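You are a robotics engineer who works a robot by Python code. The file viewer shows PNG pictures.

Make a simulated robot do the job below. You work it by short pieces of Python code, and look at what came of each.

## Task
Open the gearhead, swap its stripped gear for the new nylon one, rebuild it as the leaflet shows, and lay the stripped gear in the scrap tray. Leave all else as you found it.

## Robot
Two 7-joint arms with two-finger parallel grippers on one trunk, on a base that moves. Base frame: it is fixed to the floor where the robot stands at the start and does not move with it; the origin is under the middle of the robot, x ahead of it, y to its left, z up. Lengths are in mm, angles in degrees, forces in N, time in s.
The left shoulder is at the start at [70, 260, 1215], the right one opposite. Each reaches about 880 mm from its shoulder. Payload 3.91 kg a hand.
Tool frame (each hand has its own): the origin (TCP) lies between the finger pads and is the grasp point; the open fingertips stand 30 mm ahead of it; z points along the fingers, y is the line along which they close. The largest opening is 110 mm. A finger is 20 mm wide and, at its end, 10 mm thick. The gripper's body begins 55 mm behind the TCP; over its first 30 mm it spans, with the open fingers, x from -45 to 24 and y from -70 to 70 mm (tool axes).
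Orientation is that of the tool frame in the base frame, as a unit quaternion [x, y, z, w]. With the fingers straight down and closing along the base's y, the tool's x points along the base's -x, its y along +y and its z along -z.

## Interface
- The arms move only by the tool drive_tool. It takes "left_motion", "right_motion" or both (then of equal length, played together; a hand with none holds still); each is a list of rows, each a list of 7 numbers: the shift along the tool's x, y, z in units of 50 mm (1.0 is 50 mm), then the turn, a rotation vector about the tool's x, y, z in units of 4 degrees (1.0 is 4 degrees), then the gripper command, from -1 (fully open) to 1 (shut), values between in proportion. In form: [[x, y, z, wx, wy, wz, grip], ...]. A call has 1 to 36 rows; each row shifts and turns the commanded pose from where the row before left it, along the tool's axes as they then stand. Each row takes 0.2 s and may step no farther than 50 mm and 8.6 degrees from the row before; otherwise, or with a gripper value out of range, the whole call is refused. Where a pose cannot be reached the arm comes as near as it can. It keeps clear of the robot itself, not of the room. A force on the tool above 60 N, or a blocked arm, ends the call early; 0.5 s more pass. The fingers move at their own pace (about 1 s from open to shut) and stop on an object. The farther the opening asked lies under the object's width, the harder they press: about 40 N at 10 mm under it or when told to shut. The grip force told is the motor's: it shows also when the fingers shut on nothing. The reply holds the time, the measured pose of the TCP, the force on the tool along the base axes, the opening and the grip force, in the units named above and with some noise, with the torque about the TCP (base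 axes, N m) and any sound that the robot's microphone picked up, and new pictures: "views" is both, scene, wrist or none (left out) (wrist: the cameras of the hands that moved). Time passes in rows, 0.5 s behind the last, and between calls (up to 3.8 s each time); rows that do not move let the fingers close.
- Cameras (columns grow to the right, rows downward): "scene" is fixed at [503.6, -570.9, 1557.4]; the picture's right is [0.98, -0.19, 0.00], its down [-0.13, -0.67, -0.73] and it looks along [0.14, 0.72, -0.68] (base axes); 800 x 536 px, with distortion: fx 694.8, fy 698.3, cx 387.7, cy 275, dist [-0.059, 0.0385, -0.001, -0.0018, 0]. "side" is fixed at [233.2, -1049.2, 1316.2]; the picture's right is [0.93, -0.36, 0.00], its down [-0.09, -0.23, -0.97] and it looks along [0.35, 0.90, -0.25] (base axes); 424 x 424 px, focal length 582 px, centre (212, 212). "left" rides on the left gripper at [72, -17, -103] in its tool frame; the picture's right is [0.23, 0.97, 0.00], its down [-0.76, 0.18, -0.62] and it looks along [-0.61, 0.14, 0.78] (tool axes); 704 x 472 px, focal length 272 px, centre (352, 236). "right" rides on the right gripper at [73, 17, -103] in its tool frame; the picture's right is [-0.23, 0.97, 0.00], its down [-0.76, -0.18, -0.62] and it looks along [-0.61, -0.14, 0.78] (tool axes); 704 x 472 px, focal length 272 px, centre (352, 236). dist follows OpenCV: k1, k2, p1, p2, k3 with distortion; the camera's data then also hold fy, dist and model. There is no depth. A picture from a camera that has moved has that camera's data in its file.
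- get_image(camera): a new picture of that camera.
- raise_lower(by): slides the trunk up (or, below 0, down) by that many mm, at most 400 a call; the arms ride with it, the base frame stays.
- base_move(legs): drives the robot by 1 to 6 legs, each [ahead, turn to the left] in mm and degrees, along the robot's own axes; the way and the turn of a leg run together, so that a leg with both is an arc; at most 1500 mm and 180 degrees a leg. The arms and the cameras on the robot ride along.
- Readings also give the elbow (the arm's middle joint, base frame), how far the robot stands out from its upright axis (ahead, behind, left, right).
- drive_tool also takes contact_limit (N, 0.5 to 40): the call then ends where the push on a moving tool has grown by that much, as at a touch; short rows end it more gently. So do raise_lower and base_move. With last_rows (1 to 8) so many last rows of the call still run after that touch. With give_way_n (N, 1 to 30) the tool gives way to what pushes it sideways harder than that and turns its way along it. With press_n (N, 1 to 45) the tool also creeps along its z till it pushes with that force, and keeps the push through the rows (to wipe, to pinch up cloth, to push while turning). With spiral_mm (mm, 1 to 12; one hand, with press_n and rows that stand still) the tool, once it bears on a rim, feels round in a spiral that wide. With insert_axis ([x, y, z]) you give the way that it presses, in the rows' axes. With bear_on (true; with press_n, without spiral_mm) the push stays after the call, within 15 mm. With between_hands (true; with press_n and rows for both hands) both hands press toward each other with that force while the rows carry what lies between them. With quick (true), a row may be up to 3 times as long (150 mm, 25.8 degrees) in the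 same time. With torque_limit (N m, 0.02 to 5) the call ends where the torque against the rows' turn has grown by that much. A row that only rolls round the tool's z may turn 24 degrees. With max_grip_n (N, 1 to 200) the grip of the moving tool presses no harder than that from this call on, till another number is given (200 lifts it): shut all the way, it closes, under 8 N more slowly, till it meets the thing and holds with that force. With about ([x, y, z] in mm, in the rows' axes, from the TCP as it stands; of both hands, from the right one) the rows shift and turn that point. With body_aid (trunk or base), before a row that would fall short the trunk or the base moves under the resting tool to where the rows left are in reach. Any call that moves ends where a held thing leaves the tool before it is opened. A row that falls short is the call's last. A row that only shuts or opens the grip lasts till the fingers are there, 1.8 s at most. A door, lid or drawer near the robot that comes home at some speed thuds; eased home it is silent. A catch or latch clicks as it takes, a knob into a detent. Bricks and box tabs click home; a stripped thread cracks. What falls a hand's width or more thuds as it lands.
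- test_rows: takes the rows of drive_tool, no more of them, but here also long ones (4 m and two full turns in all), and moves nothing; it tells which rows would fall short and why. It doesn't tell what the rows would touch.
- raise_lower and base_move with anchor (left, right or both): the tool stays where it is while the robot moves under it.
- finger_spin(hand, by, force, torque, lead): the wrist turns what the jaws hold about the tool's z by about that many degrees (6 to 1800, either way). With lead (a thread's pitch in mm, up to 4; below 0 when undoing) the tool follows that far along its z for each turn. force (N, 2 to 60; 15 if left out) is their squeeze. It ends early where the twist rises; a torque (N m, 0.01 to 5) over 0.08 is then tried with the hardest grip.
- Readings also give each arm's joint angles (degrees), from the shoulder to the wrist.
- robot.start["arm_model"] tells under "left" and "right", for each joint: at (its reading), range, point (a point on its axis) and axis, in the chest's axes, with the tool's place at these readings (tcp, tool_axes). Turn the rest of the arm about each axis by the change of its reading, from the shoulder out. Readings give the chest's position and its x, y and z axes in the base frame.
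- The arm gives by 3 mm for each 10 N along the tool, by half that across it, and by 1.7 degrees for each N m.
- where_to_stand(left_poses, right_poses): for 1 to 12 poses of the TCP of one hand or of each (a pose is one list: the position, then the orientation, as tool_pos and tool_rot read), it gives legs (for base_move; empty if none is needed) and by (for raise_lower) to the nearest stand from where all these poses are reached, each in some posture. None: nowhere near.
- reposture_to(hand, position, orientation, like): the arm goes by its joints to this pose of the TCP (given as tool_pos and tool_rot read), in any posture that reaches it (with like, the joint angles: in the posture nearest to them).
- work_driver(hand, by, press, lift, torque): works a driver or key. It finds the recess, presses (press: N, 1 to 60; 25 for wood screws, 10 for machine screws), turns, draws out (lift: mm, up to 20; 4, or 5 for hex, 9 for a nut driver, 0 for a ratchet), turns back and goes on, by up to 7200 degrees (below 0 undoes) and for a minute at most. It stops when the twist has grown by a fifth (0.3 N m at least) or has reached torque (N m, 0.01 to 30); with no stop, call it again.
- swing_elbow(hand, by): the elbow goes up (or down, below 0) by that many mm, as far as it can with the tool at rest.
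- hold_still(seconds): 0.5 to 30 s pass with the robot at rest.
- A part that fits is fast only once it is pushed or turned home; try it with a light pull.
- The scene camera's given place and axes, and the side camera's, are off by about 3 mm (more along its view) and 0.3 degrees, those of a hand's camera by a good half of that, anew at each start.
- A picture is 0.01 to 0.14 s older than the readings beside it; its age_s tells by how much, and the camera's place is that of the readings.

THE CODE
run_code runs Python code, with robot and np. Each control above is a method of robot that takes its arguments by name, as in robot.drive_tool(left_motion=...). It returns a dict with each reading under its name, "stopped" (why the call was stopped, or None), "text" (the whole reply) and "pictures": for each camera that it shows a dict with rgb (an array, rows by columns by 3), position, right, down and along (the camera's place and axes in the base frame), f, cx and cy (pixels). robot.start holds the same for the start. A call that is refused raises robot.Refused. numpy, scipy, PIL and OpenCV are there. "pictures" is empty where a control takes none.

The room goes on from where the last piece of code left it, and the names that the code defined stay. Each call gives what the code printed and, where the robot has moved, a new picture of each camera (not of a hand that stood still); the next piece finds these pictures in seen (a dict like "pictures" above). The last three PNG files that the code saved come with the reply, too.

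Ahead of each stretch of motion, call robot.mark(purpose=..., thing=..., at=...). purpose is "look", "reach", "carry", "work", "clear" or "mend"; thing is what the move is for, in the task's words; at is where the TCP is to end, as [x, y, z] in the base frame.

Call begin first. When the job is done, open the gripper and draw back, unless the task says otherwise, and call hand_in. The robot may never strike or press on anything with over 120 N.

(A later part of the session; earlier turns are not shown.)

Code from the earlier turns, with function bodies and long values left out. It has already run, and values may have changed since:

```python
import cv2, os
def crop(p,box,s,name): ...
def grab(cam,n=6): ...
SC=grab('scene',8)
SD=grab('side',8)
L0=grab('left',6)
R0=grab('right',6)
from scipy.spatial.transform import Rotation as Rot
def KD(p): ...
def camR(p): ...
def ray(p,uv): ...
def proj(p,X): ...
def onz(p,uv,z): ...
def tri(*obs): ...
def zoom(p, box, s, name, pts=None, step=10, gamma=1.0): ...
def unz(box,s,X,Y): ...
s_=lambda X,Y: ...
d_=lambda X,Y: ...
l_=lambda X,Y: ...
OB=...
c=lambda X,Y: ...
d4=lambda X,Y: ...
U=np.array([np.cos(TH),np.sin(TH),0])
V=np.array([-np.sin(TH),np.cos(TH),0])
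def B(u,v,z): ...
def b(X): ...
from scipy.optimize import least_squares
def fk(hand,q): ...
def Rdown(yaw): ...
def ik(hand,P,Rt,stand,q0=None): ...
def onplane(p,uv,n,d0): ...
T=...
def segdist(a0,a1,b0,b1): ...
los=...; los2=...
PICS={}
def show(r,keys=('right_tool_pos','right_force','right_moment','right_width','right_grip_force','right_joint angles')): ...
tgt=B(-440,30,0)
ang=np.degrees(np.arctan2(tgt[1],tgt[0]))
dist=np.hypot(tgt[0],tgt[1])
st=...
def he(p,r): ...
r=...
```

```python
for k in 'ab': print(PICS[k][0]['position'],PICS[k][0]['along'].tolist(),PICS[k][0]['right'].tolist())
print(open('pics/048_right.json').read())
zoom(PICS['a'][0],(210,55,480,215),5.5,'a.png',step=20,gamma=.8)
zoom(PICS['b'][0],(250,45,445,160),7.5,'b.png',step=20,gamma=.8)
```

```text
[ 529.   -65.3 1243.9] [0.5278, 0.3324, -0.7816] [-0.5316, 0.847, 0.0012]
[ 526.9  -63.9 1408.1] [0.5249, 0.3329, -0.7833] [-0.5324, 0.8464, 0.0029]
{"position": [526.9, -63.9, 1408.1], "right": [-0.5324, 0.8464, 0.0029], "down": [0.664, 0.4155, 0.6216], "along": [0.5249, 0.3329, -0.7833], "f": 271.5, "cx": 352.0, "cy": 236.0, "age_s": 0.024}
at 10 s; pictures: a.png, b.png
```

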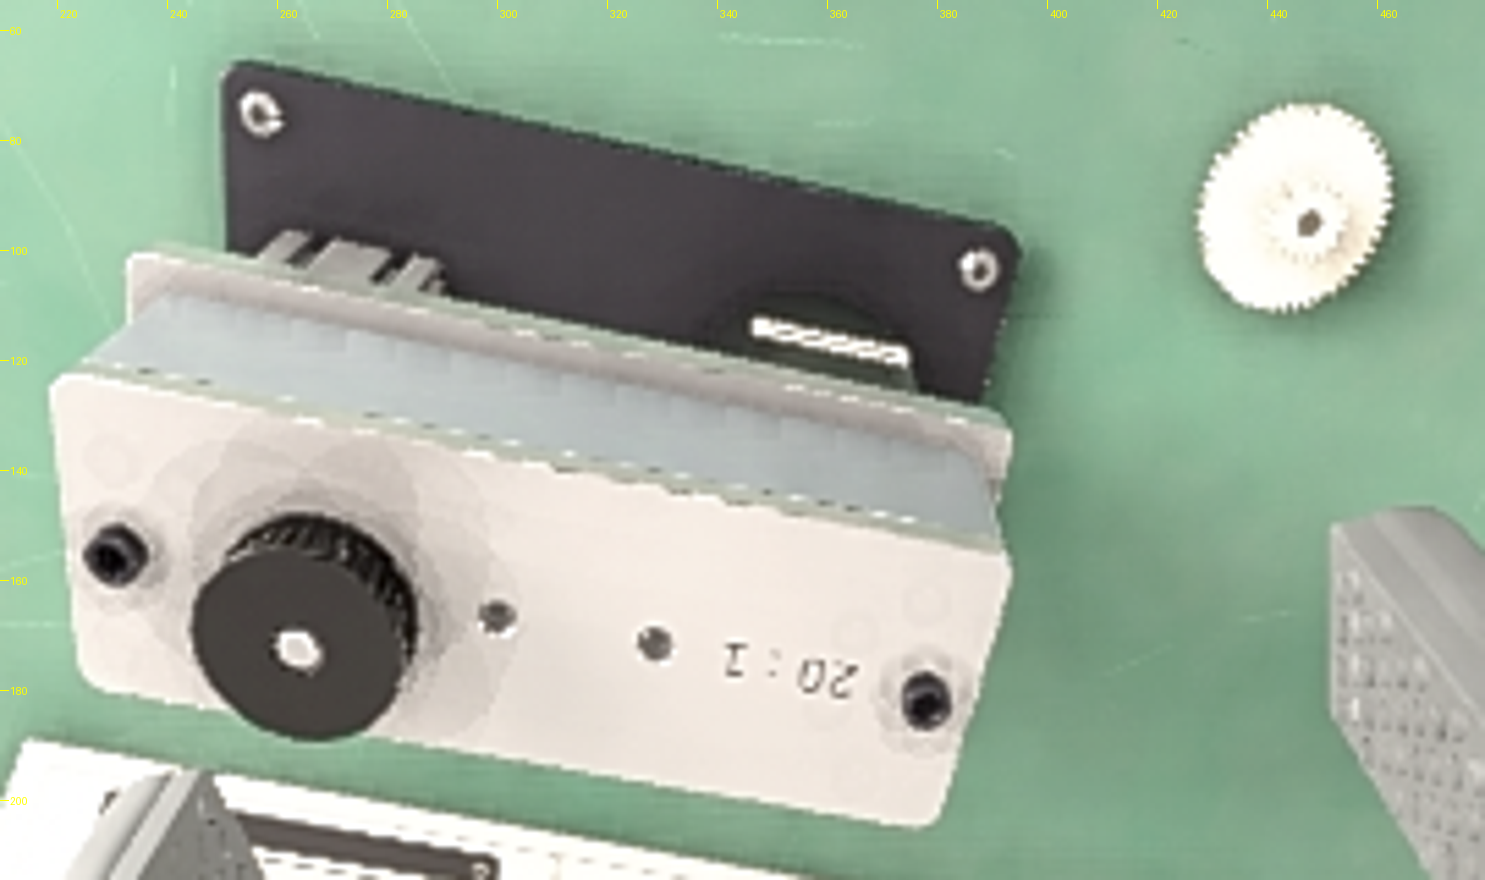

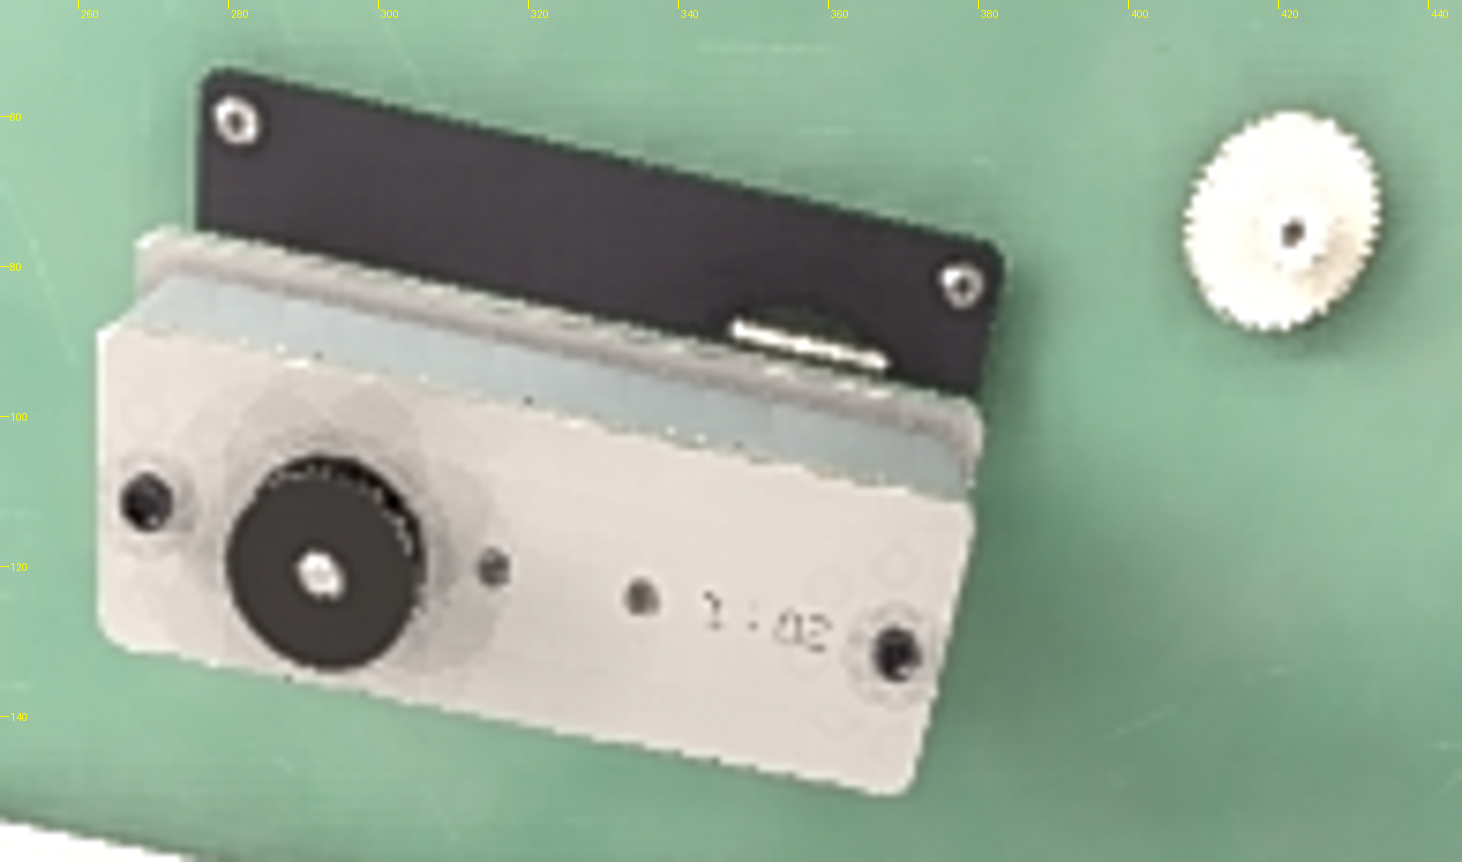

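```python
def meas(r): return np.array(r['right_tool_pos'],float), Rot.from_quat(r['right_tool_rot']).as_matrix()
def yawof(R): x=R[:,0]; return np.degrees(np.arctan2(-x@U,x@V))
cP=(meas(PICS['a'][1])[0]+[0,0,165]+meas(PICS['b'][1])[0])/2; cR=Rdown(113.9); cG=-1.0
LOG=[]
def gw(w): return float(np.clip(1-w/55.,-1,1))
def plan(wps,acc=700.):
    """wps: dicts p=(u,v,z), yaw, w (opening from the start of this leg), v (mm/s on this leg), r (corner radius at this point)"""
    y0=yawof(cR); E0=Rot.from_matrix(cR@Rdown(y0).T).as_rotvec()
    N=[np.r_[b(cP),y0,E0]]; G=[];Vm=[];Rr=[0]; g=cG
    for w in wps:
        N.append(np.r_[w.get('p',N[-1][:3]),w.get('yaw',N[-1][3]),w.get('E',N[-1][4:] if w.get('keep') else np.zeros(3))])
        if 'w' in w: g=gw(w['w'])
        G.append(g);Vm.append(w.get('v',230.));Rr.append(w.get('r',0))
    N=np.array(N); L=[max(np.linalg.norm(N[i+1,:3]-N[i,:3]),1e-6) for i in range(len(wps))]
    pts=[N[0]];seg=[0];vv=[0.]
    for i in range(len(wps)):
        r0=min(Rr[i],L[i]*.5,L[i-1]*.5) if i>0 else 0; r1=min(Rr[i+1],L[i]*.5,L[i+1]*.5) if i<len(wps)-1 else 0
        a=N[i]+(N[i+1]-N[i])*r0/L[i]; e=N[i+1]-(N[i+1]-N[i])*r1/L[i]
        for t in np.linspace(0,1,80)[1:]: pts.append(a+(e-a)*t);seg.append(i);vv.append(Vm[i])
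        if r1>0:
            f=N[i+1]+(N[i+2]-N[i+1])*r1/L[i+1]
            for t in np.linspace(0,1,40)[1:]:
                pts.append((1-t)**2*e+2*t*(1-t)*N[i+1]+t*t*f);seg.append(i if t<.5 else i+1);vv.append(min(max(Vm[i],Vm[i+1]),max(60,np.sqrt(acc*r1))))
    pts=np.array(pts);vv=np.array(vv)
    dl=np.linalg.norm(np.diff(pts[:,:3],axis=0),axis=1); da=np.abs(np.diff(pts[:,3]))+np.degrees(np.linalg.norm(np.diff(pts[:,4:],axis=0),axis=1))
    ds=np.maximum(np.maximum(dl,da*vv[1:]/41.),1e-9); vv[-1]=0
    for i in range(1,len(vv)): vv[i]=min(vv[i],np.sqrt(vv[i-1]**2+2*acc*ds[i-1]))
    for i in range(len(vv)-2,-1,-1): vv[i]=min(vv[i],np.sqrt(vv[i+1]**2+2*acc*ds[i]))
    tt=np.r_[0,np.cumsum(ds/np.maximum((vv[1:]+vv[:-1])/2,1e-3))]; n=max(1,int(np.ceil(tt[-1]/.2)))
    out=[]
    for k in range(1,n+1):
        t=tt[-1]*k/n; x=np.array([np.interp(t,tt,pts[:,j]) for j in range(7)]); sg=seg[min(np.searchsorted(tt,tt[-1]*(k-.5)/n),len(seg)-1)]
        out.append((B(*x[:3]),Rot.from_rotvec(x[4:]).as_matrix()@Rdown(x[3]),G[sg] if k<n else G[-1]))
    return out
def torows(poses):
    P,R=cP,cR; rows=[]
    for p,r,g in poses:
        rows.append([float(x) for x in np.r_[R.T@(p-P)/50,np.degrees(Rot.from_matrix(R.T@r).as_rotvec())/4,g]]); P,R=p,r
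    return rows
def run(poses,quiet=False,resync=False,**kw):
    global cP,cR,cG,st
    rows=torows(poses)
    r=robot.drive_tool(right_motion=rows,**kw); st=r
    P,R=meas(r); cG=poses[-1][2]
    if r['stopped'] is None and not resync:
        cP,cR=poses[-1][0],poses[-1][1]
    else: cP,cR=P,R
    LOG.append((cP.copy(),cR.copy(),r))
    if not quiet:
        show(r); d=P-poses[-1][0]; e=np.degrees(Rot.from_matrix(R@poses[-1][1].T).as_rotvec())
        print('   rows',len(rows),'meas-cmd',np.array([d@U,d@V,d[2]]),'rot',np.array([e@U,e@V,e[2]]))
        t=[l for l in r['text'].split('\n') if l.split(':')[0] not in robot.start]
        if t: print('   TEXT',t)
    return r
def go(*wps,hold=0,test=True,**kw):
    poses=plan(list(wps)); poses+= [poses[-1]]*hold
    if test:
        t=robot.test_rows(right_motion=torows(poses))
        if 'short' in t['text'] and 'no row' not in t['text'].lower() and 'none' not in t['text'].lower(): print('TEST:',t['text']); raise RuntimeError('rows fall short')
    return run(poses,**kw)
def mark(p,t,at): robot.mark(purpose=p,thing=t,at=[round(float(x),1) for x in B(*at)])
def snap(name,n=5):
    PICS[name]=(grab('right',n),st,cP.copy(),cR.copy()); return PICS[name][0]
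ps=plan([dict(p=(0,-38,1075),yaw=0,w=60)]); print(len(ps)); t=robot.test_rows(right_motion=torows(ps)); print(t)
```

```text
16
{'stopped': None, 'text': 'every row is in reach', 'every row is in reach': '', 'pictures': {}}
at 10 s; pictures: scene, side
```

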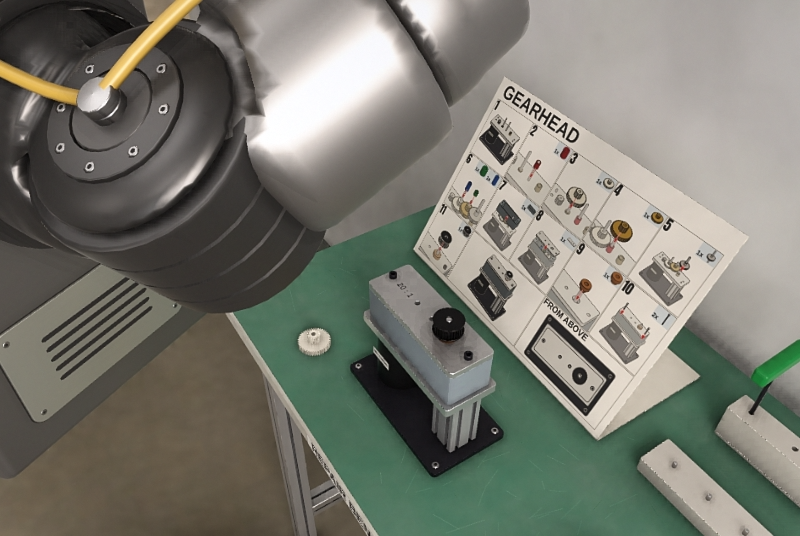

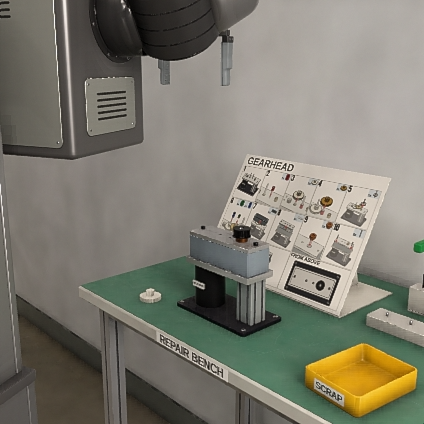

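```python
def go(*wps,hold=0,test=True,**kw):
    poses=plan(list(wps)); poses+= [poses[-1]]*hold
    if test:
        t=robot.test_rows(right_motion=torows(poses))
        if 'every row is in reach' not in t['text']: print('TEST:',t['text']); raise RuntimeError('rows fall short')
    return run(poses,**kw)
mark('reach','pulley',(0,-38,1062))
r=go(dict(p=(0,-38,1062),yaw=0,w=60))
print(r['text'])
p=snap('c'); zoom(p,(150,0,550,310),3.5,'a.png',step=20,gamma=.8)
```

```text
t=13.5 stop=None uvz [  -0.15  -37.83 1061.3 ] yaw 0.0 tilt [-0.16  0.03] F [ 0.45 -0.5  -0.1 ] M [ 0.01 -0.01 -0.01] w 60.4 g 0.0 q [ 101.   35. -120.  134.  -66.  -10.  -61.]
   extra {"right joints allow a turn about the tool's z of": [230.0, -110.0]}
   rows 16 meas-cmd [-0.15  0.17 -0.7 ] rot [0.03 0.16 0.05]
   TEXT ["right joints allow a turn about the tool's z of: [230.0, -110.0]"]
clock: 13.5
left_tool_pos: [510.0, 377.5, 1274.8]
left_tool_rot: [-0.384, 0.923, -0.001, 0.0]
left_force: [0.3, -0.1, -1.0]
left_moment: [-0.02, 0.0, -0.01]
left_width: 109.9
left_grip_force: 0.0
left_joint angles: [117.7, 18.1, -110.0, 81.1, -83.7, 27.5, 149.9]
left_elbow: [266.2, 363.6, 1543.9]
right_tool_pos: [668.6, -71.8, 1061.3]
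right_tool_rot: [0.564, 0.826, -0.001, -0.001]
right_force: [0.6, -0.3, -0.1]
right_moment: [0.01, -0.01, -0.01]
right_width: 60.4
right_grip_force: 0.0
right_joint angles: [100.6, 34.7, -119.9, 134.2, -66.4, -9.7, -61.0]
right_elbow: [832.2, -210.0, 1424.1]
right joints allow a turn about the tool's z of: [230.0, -110.0]
trunk travel left (down, up): [-890.0, 50.0]
robot x, y, heading: [233.4, -168.8, 45.1]
stands out: [635.0, 284.0, 429.0, 531.0]
chest position: [232.9, -168.8, 1379.0]
chest axes: [[0.7043, 0.7099, -0.0002], [-0.7099, 0.7043, -0.0001], [0.0001, 0.0002, 1.0]]
at 14 s; pictures: scene, right, side, a.png
```

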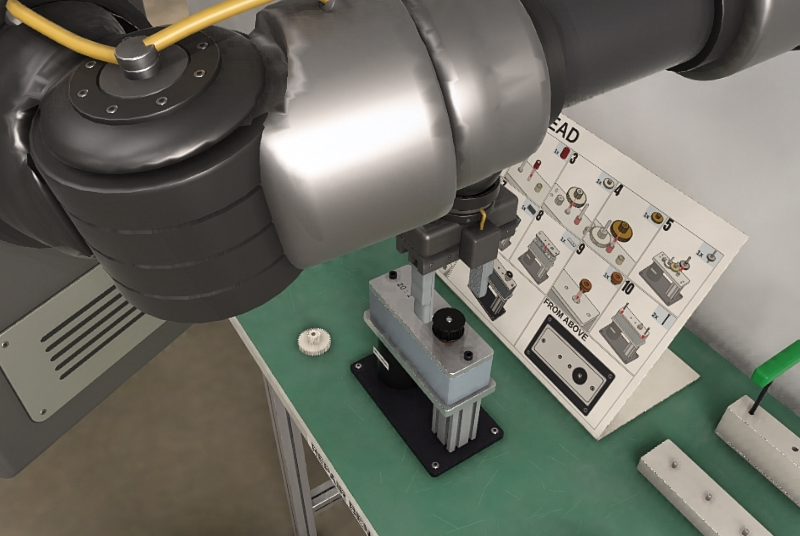

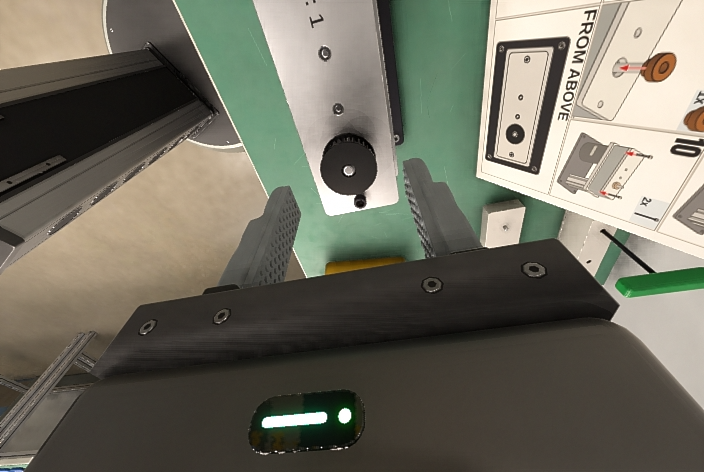

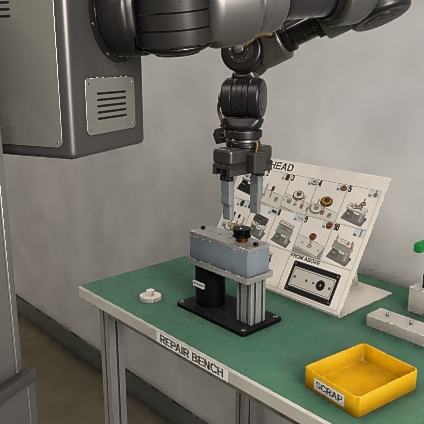

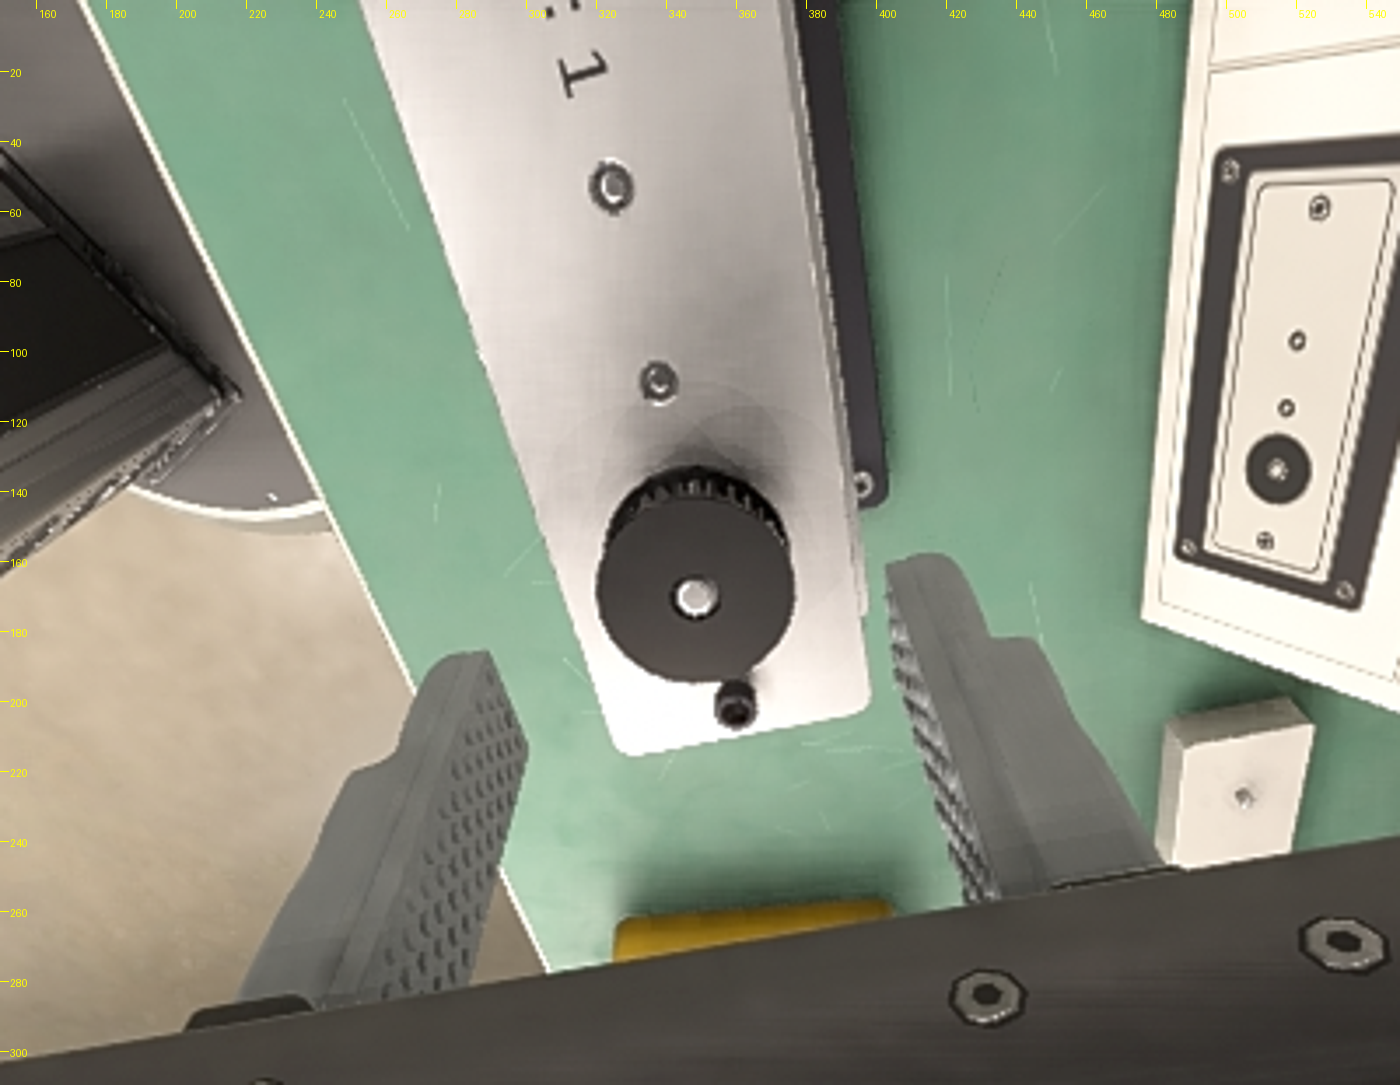

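```python
SCc=grab('scene',6); SDc=grab('side',6)
zoom(PICS['c'][0],(260,35,450,230),7,'a.png',step=10,gamma=.75)
zoom(SCc,(395,250,505,370),11,'b.png',gamma=.75)
zoom(SDc,(210,170,280,255),15,'c.png',gamma=.75)
```

```text
at 14 s; pictures: a.png, b.png, c.png
```

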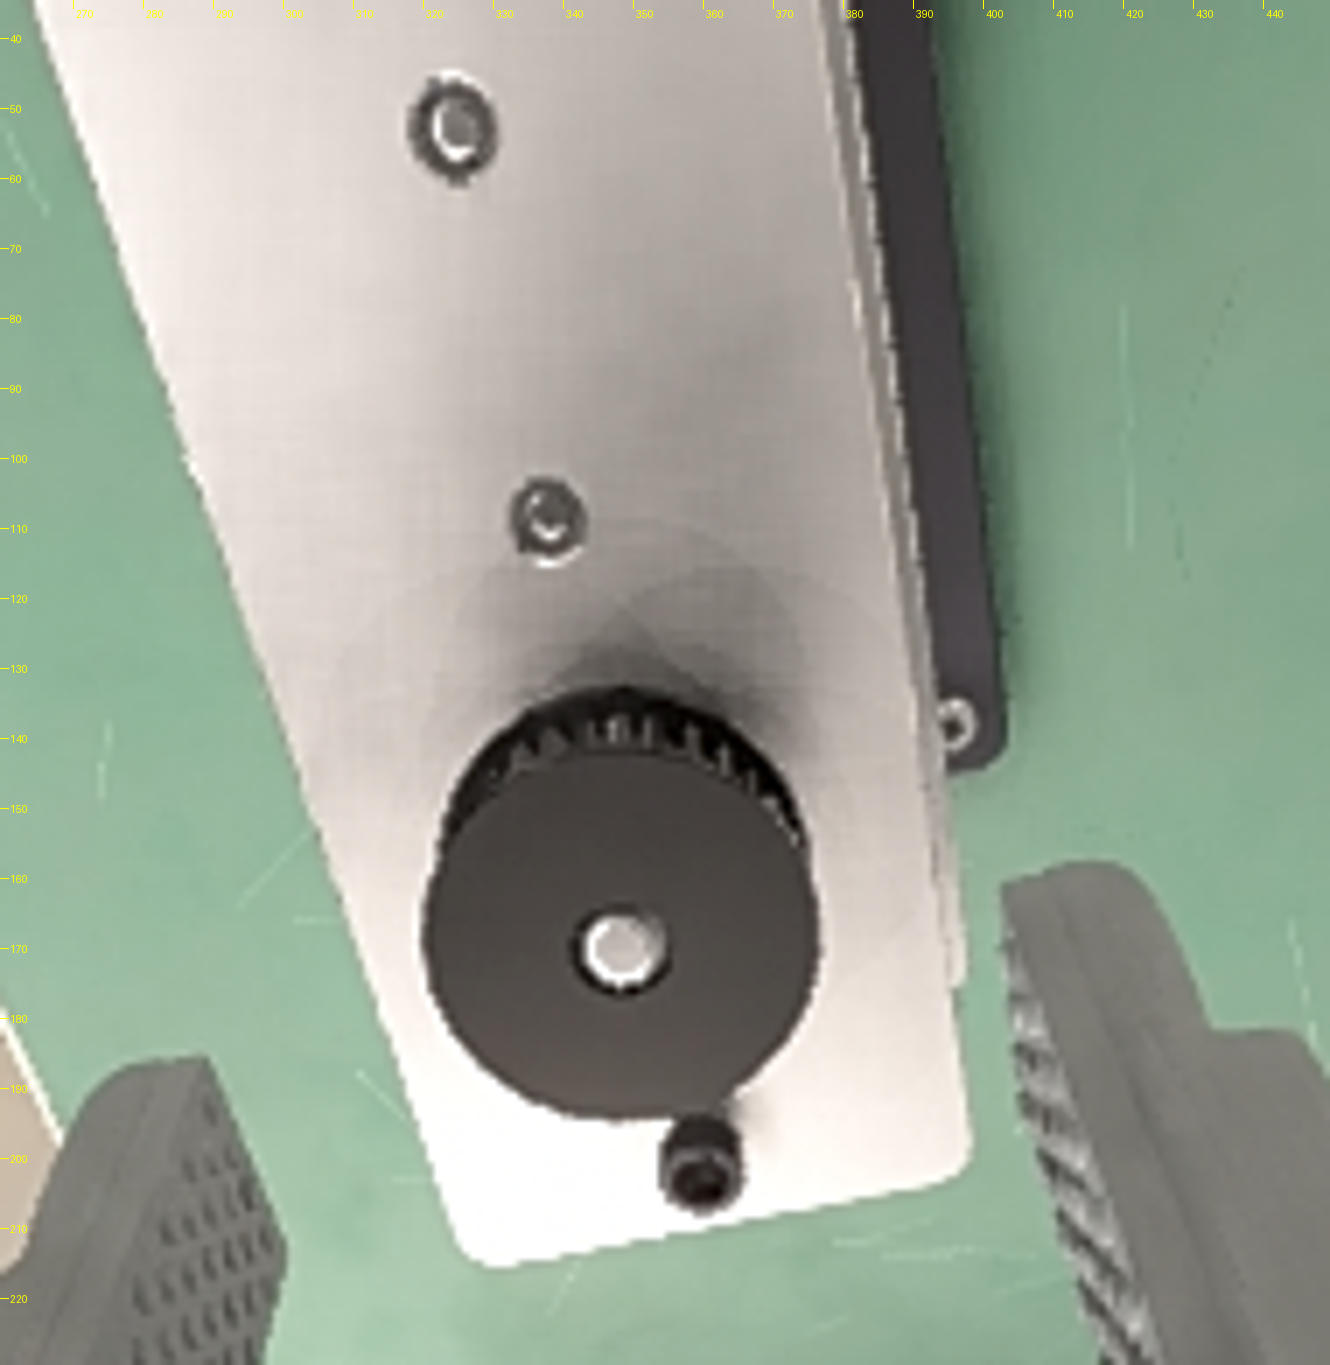

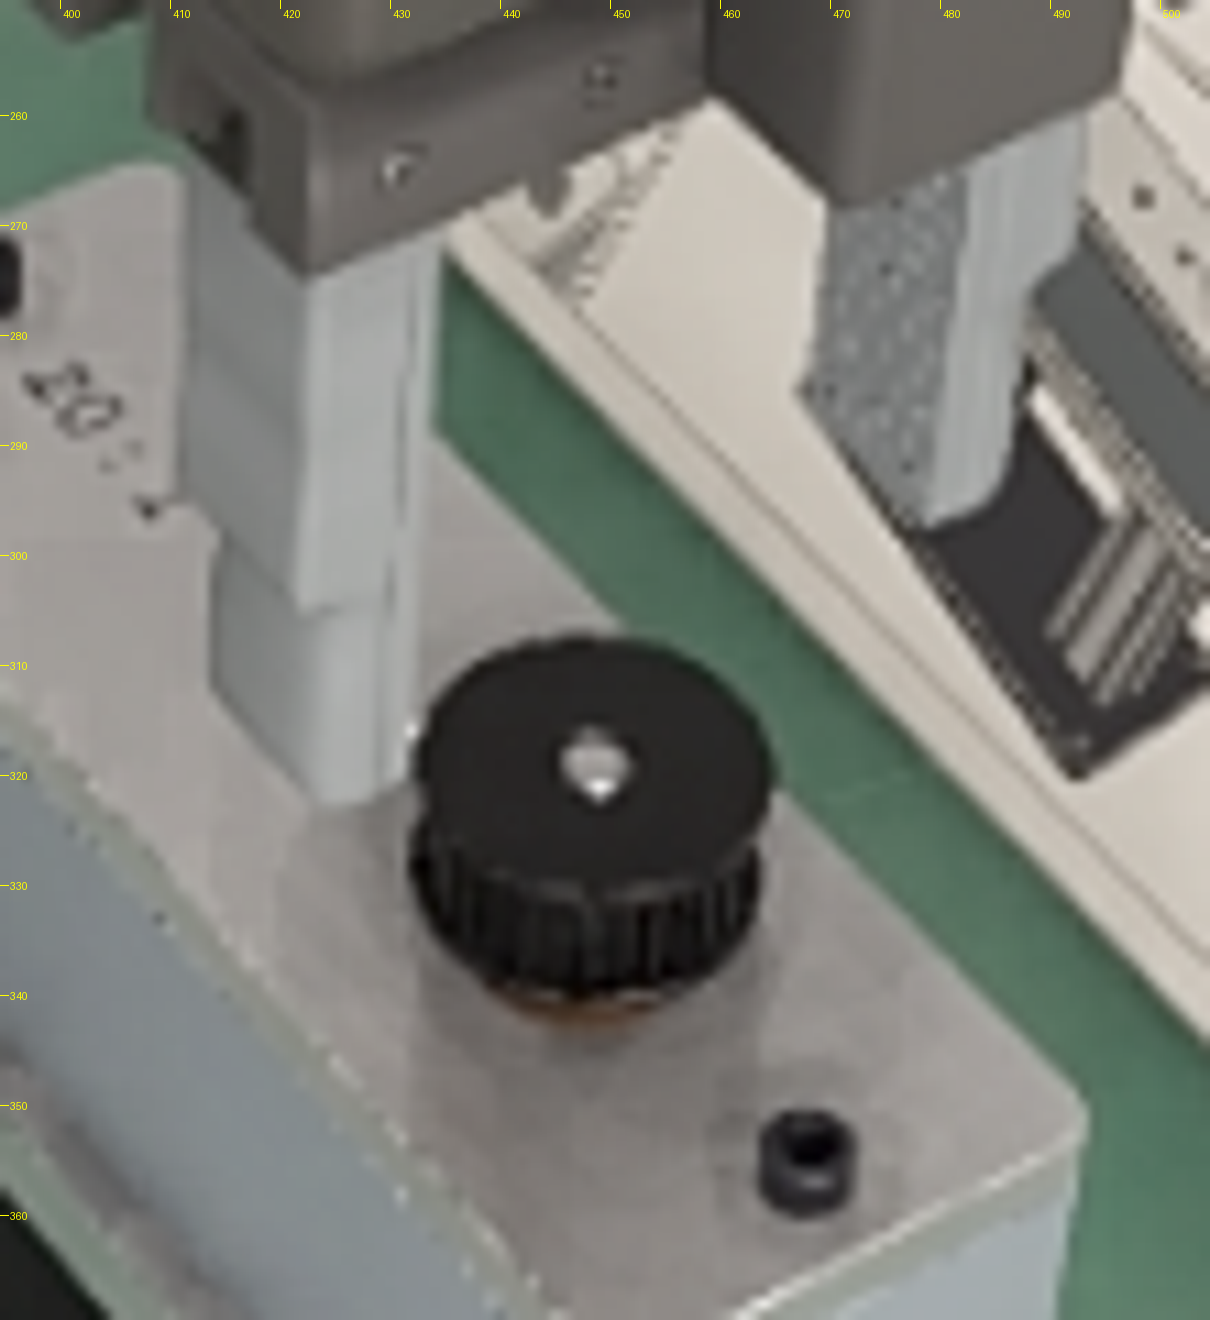

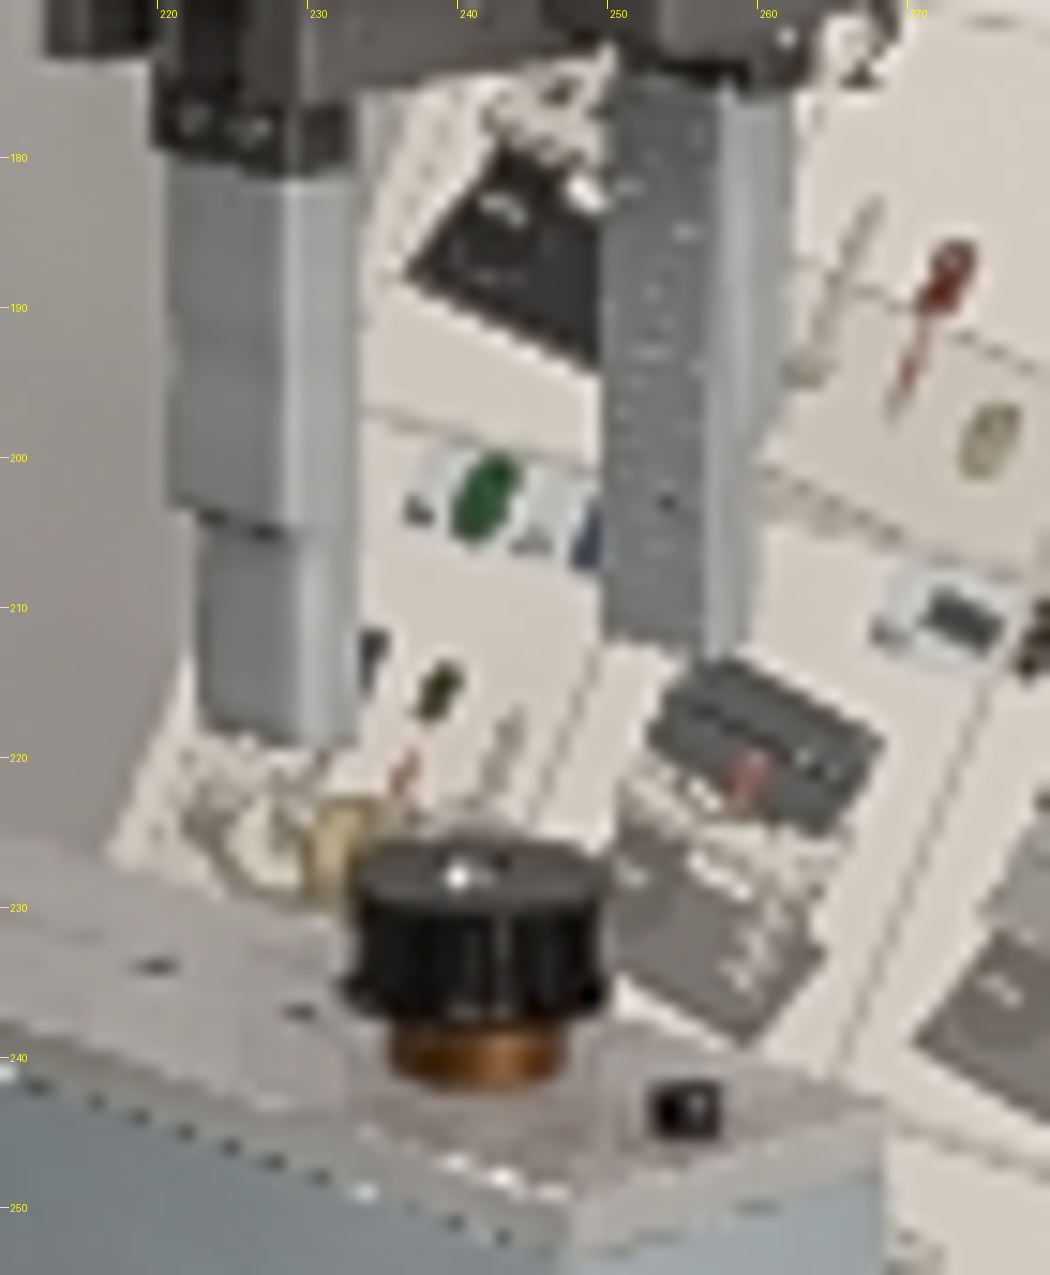

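```python
# bundle adjustment. views: name -> dict(kind, pic, prior poses)
HE_R0=np.mean([he(p,r)[1] for p,r in [(R0,robot.start),PICS['a'][:2],PICS['b'][:2],PICS['c'][:2]]],0); u_,_,v_=np.linalg.svd(HE_R0); HE_R0=u_@v_
HE_t0=np.array([73.2,17.1,-103.2]); print(np.round(HE_R0,4).tolist(), he(*PICS['c'][:2])[0])
def tcp_prior(p,r,cmd=None):
    P,R=meas(r); Rc=camR(p).T@HE_R0; Pc=p['position']-R@HE_t0
    Ps=[P,Pc];Rs=[R,Rc];wt=[2,1]
    if cmd is not None: Ps.append(cmd[0]);Rs.append(cmd[1]);wt.append(2)
    return np.average(Ps,0,weights=wt),Rot.from_matrix(np.array(Rs)).mean(weights=wt).as_matrix()
VW={}
def addview(name,p,r,cmd=None,sp=.6,sr=.08): P,R=tcp_prior(p,r,cmd); VW[name]=dict(kind='hand',p=p,P=P,R=R,w=r['right_width'],sp=sp,sr=sr)
addview('R0',R0,robot.start); addview('a',*PICS['a'][:2]); addview('b',*PICS['b'][:2]); addview('c',PICS['c'][0],PICS['c'][1],PICS['c'][2:])
VW['SC']=dict(kind='fix',p=SC,sp=4,sr=.35); VW['SD']=dict(kind='fix',p=SD,sp=4,sr=.35); VW['L0']=dict(kind='fix',p=L0,sp=2,sr=.25)
OBS=[]  # (view, landmark, uv, sigma)
nm={id(SC):'SC',id(SD):'SD',id(L0):'L0'}
for k,o in OB.items():
    for p,uv in o: OBS.append((nm[id(p)],k,uv,.35))
def addobs(view,box,s,d,sg=.35):
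    for k,q in d.items(): OBS.append((view,k,unz(box,s,*q),sg))
addobs('a',(210,55),5.5,dict(b2=(260,113),b1=(979,268),screw2=(113,557),screw1=(927,704),holeA=(654,644),holeB=(497,617),shaft=(298,648),gear=(1309,222)))
addobs('b',(250,45),7.5,dict(b2=(236,119),b1=(961,284),screw2=(145,503),screw1=(898,655),holeA=(641,597),holeB=(493,567),shaft=(321,575),gear=(1294,232)))
addobs('c',(260,35),7,dict(holeA=(453,128),holeB=(548,519),shaft=(620,947),screw2=(702,1179),b3=(953,724)))
addobs('a',(0,0),2.2,dict(pin1=(359,456),pin2=(290,445),pin3=(219,434),rhole=(149,419),khole=(358,581),sh1=(283,570),sh2=(226,563),tcorner=(1294,131)),.7)
addobs('b',(0,0),2.2,dict(pin1=(446,367),pin2=(394,358),pin3=(341,348),rhole=(286,337),khole=(441,474),sh1=(381,465),sh2=(337,458),tcorner=(1155,108),leafbr=(534,338)),.7)
addobs('c',(150,0),3.5,dict(pin1=(1244,797),leafbr=(1141,617)),.7)
addobs('SC',(600,320),5,dict(pin1=(373,714),pin2=(545,878),pin3=(730,1053),khole=(757,467),sh1=(975,643)),.6)
addobs('SD',(60,130),4,dict(pin1=(1309,731),pin2=(1404,765),leafbr=(1117,750),tcorner=(75,626)),.6)
addobs('L0',(0,0),4.5,dict(pin1=(421,1100),pin2=(306,1113),pin3=(195,1125),rhole=(93,1132)),.7)
OBS+= [('SC','leafbr',(598,440),.8),('SC','tcorner',(218,293),.8)]
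# finger corners: (view, handview, (sx,sy), uv, sigma)
FOB=[('c','c',(1,-1),unz((260,35),7,207,1054),.4),('c','c',(-1,-1),unz((260,35),7,289,1250),.5),('c','c',(1,1),unz((260,35),7,1000,883),.4),
('a','a',(1,1),unz((210,55),5.5,1331,523),.4),('a','a',(-1,1),unz((210,55),5.5,1331,712),.5),('a','a',(1,-1),unz((0,0),2.2,541,428),.6),('a','a',(-1,-1),unz((0,0),2.2,576,488),.6),
('SC','c',(1,1),unz((395,250),11,803,398),.4),('SC','c',(-1,1),unz((395,250),11,922,530),.4),('SD','c',(1,1),unz((210,170),15,601,637),.4),('SD','c',(-1,1),unz((210,170),15,706,655),.4),('SD','c',(-1,-1),unz((210,170),15,356,742),.4)]
def handcam(P,R,p=None):
    d=dict(p) if p is not None else dict(f=271.5,cx=352.,cy=236.)
    Rc=HE_R@R.T; d.update(position=P+R@HE_t,right=Rc[0],down=Rc[1],along=Rc[2]); return d
def fproj(p,X):
    Xc=(np.atleast_2d(X)-p['position'])@np.array([p['right'],p['down'],p['along']]).T; x=Xc[:,:2]/Xc[:,2:]
    if 'dist' in p:
        k1,k2,p1,p2,k3=p['dist']; r2=(x**2).sum(1); rad=1+k1*r2+k2*r2**2+k3*r2**3
        x=np.c_[x[:,0]*rad+2*p1*x[:,0]*x[:,1]+p2*(r2+2*x[:,0]**2),x[:,1]*rad+p1*(r2+2*x[:,1]**2)+2*p2*x[:,0]*x[:,1]]
    return x*[p['f'],p.get('fy',p['f'])]+[p['cx'],p['cy']]
def BA(verbose=True):
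    global HE_R,HE_t,LM,CAM,POSE,FG
    vs=list(VW); ls=sorted({o[1] for o in OBS})
    ls=[l for l in ls if sum(o[1]==l for o in OBS)>1]
    L0_=np.array([tri(*[(VW[o[0]]['p'],o[2]) for o in OBS if o[1]==l])[0] for l in ls])
    def unpack(x):
        global HE_R,HE_t,LM,CAM,POSE,FG
        HE_t=HE_t0+x[:3]; HE_R=HE_R0@Rot.from_rotvec(np.radians(x[3:6])).as_matrix(); FG=np.array([10,0,30.])+x[6:9]; CAM={};POSE={}
        for i,v in enumerate(vs):
            d=x[9+6*i:15+6*i]; w=VW[v]; dR=Rot.from_rotvec(np.radians(d[3:])).as_matrix()
            if w['kind']=='hand': POSE[v]=(w['P']+d[:3],dR@w['R']); CAM[v]=handcam(*POSE[v],w['p'])
            else:
                Rc=camR(w['p'])@dR.T; q=dict(w['p']); q.update(position=w['p']['position']+d[:3],right=Rc[0],down=Rc[1],along=Rc[2]); CAM[v]=q
        LM=dict(zip(ls,L0_+x[9+6*len(vs):].reshape(-1,3)))
    def f(x):
        unpack(x); r=[x[:3]/1.7,x[3:6]/.2,x[6:9]/.3]
        for i,v in enumerate(vs): d=x[9+6*i:15+6*i]; r+= [d[:3]/VW[v]['sp'],d[3:]/VW[v]['sr']]
        for v,l,uv,sg in OBS:
            if l in LM: r.append((fproj(CAM[v],LM[l])[0]-uv)/sg)
        for v,hv,(sx,sy),uv,sg in FOB:
            P,R=POSE[hv]; r.append((fproj(CAM[v],P+R@np.array([sx*FG[0],sy*(VW[hv]['w']/2+FG[1]),FG[2]]))[0]-uv)/sg)
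        return np.concatenate(r)
    s=least_squares(f,np.zeros(9+6*len(vs)+3*len(ls)),loss='soft_l1',f_scale=2.); unpack(s.x)
    if verbose:
        print('rms',np.sqrt((s.fun**2).mean()),'HE',HE_t,s.x[3:6],'finger',FG)
        for i,v in enumerate(vs): print(' ',v,s.x[9+6*i:15+6*i], b(POSE[v][0]) if v in POSE else '')
        for l in ls: print(' ',l,b(LM[l]),[(o[0],np.round(fproj(CAM[o[0]],LM[l])[0]-o[2],1).tolist()) for o in OBS if o[1]==l and np.abs(fproj(CAM[o[0]],LM[l])[0]-o[2]).max()>1.5*o[3]])
        print('finger res',(s.fun[-2*len(FOB):].reshape(-1,2)).tolist().__repr__()[:0],np.round(s.fun[-2*len(FOB):],1))
BA()
```

```text
[[-0.2273, 0.9738, 0.0005], [-0.7614, -0.1774, -0.6236], [-0.6072, -0.1422, 0.7818]] [  71.47   15.6  -102.91]
rms 0.5691065897006737 HE [  71.02   18.57 -103.39] [0.04 0.1  0.16] finger [ 9.71  0.75 29.96]
  R0 [ 0. -0. -0. -0. -0.  0.] [-322.14    0.25 1140.26]
  a [-0.36  0.22  0.17 -0.    0.01 -0.  ] [ -54.24   33.3  1140.36]
  b [ 0.33 -0.28  0.22 -0.02 -0.03  0.02] [ -54.38   34.35 1304.62]
  c [-0.14  0.1  -0.22  0.   -0.01 -0.01] [  -0.48  -38.1  1061.3 ]
  SC [-0.36  1.28 -5.43  0.09  0.14 -0.13] 
  SD [-0.27  0.95 -0.12 -0.13  0.08 -0.04] 
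  L0 [ 2.21 -1.16 -0.76 -0.08 -0.03  0.16] 
  b1 [-45.74  89.08 830.08] []
  b2 [-45.99 -90.73 829.62] []
  b3 [ 44.37 -90.37 828.67] []
  gear [-73.26 163.56 841.08] []
  holeA [ -0.46  21.84 981.3 ] []
  holeB [ -0.5   -7.82 981.58] [('SC', [0.6, 0.3])]
  khole [ 297.51 -262.49  871.33] []
  leafbr [ 145.95 -169.63  821.72] []
  pin1 [ 183.5  -250.29  845.94] []
  pin2 [ 183.51 -300.53  845.66] []
  pin3 [ 183.49 -350.63  844.84] []
  rhole [ 183.43 -402.66  839.76] []
  screw1 [ -0.56  74.   986.62] []
  screw2 [ -0.9  -75.69 986.25] []
  sh1 [ 296.74 -322.15  872.15] []
  sh2 [ 296.62 -366.08  872.54] []
  shaft [  -0.78  -38.22 1006.89] []
  tcorner [-146.13  337.88  815.27] []
finger res  [-0.8 -0.6  0.   1.1 -0.8 -0.3  0.2  0.7  0.2 -0.2  2.5 -0.4  0.7  0.1 -0.1  1.4  0.5 -2.1 -1.1 -1.1 -0.4  0.6  0.3  0.4]
at 14 s; pictures: none, as the robot has not moved
```

```python
def circ(u,v,z,r,n=48): a=np.linspace(0,2*np.pi,n,endpoint=False); return np.array([B(u+r*np.cos(t),v+r*np.sin(t),z) for t in a])
def rect(u,v,z,hu,hv,n=20):
    c=[(-hu,-hv),(hu,-hv),(hu,hv),(-hu,hv),(-hu,-hv)]; return np.array([B(u+c[i][0]+(c[i+1][0]-c[i][0])*t,v+c[i][1]+(c[i+1][1]-c[i][1])*t,z) for i in range(4) for t in np.linspace(0,1,n,endpoint=False)])
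def withpic(cam,p): d=dict(cam); d['rgb']=p['rgb']; return d
GU,GV=-0.6,-0.85
M=np.vstack([circ(GU,-38.2,1007,16),circ(GU,-38.2,991,16),circ(GU,-38.2,981.3,11),rect(GU,GV,981.3,32,85),rect(GU,GV,975.3,32,85),rect(GU,GV,931,32,85),circ(GU,-75.8,986.3,4.25,16)])
zoom(PICS['c'][0],(240,0,450,230),6,'a.png',fproj(CAM['c'],M),gamma=.75)
zoom(SC,(355,255,505,420),8,'b.png',fproj(CAM['SC'],M),gamma=.75)
zoom(SD,(180,215,280,290),13,'c.png',fproj(CAM['SD'],M),gamma=.75)
```

```text
at 14 s; pictures: a.png, b.png, c.png
```

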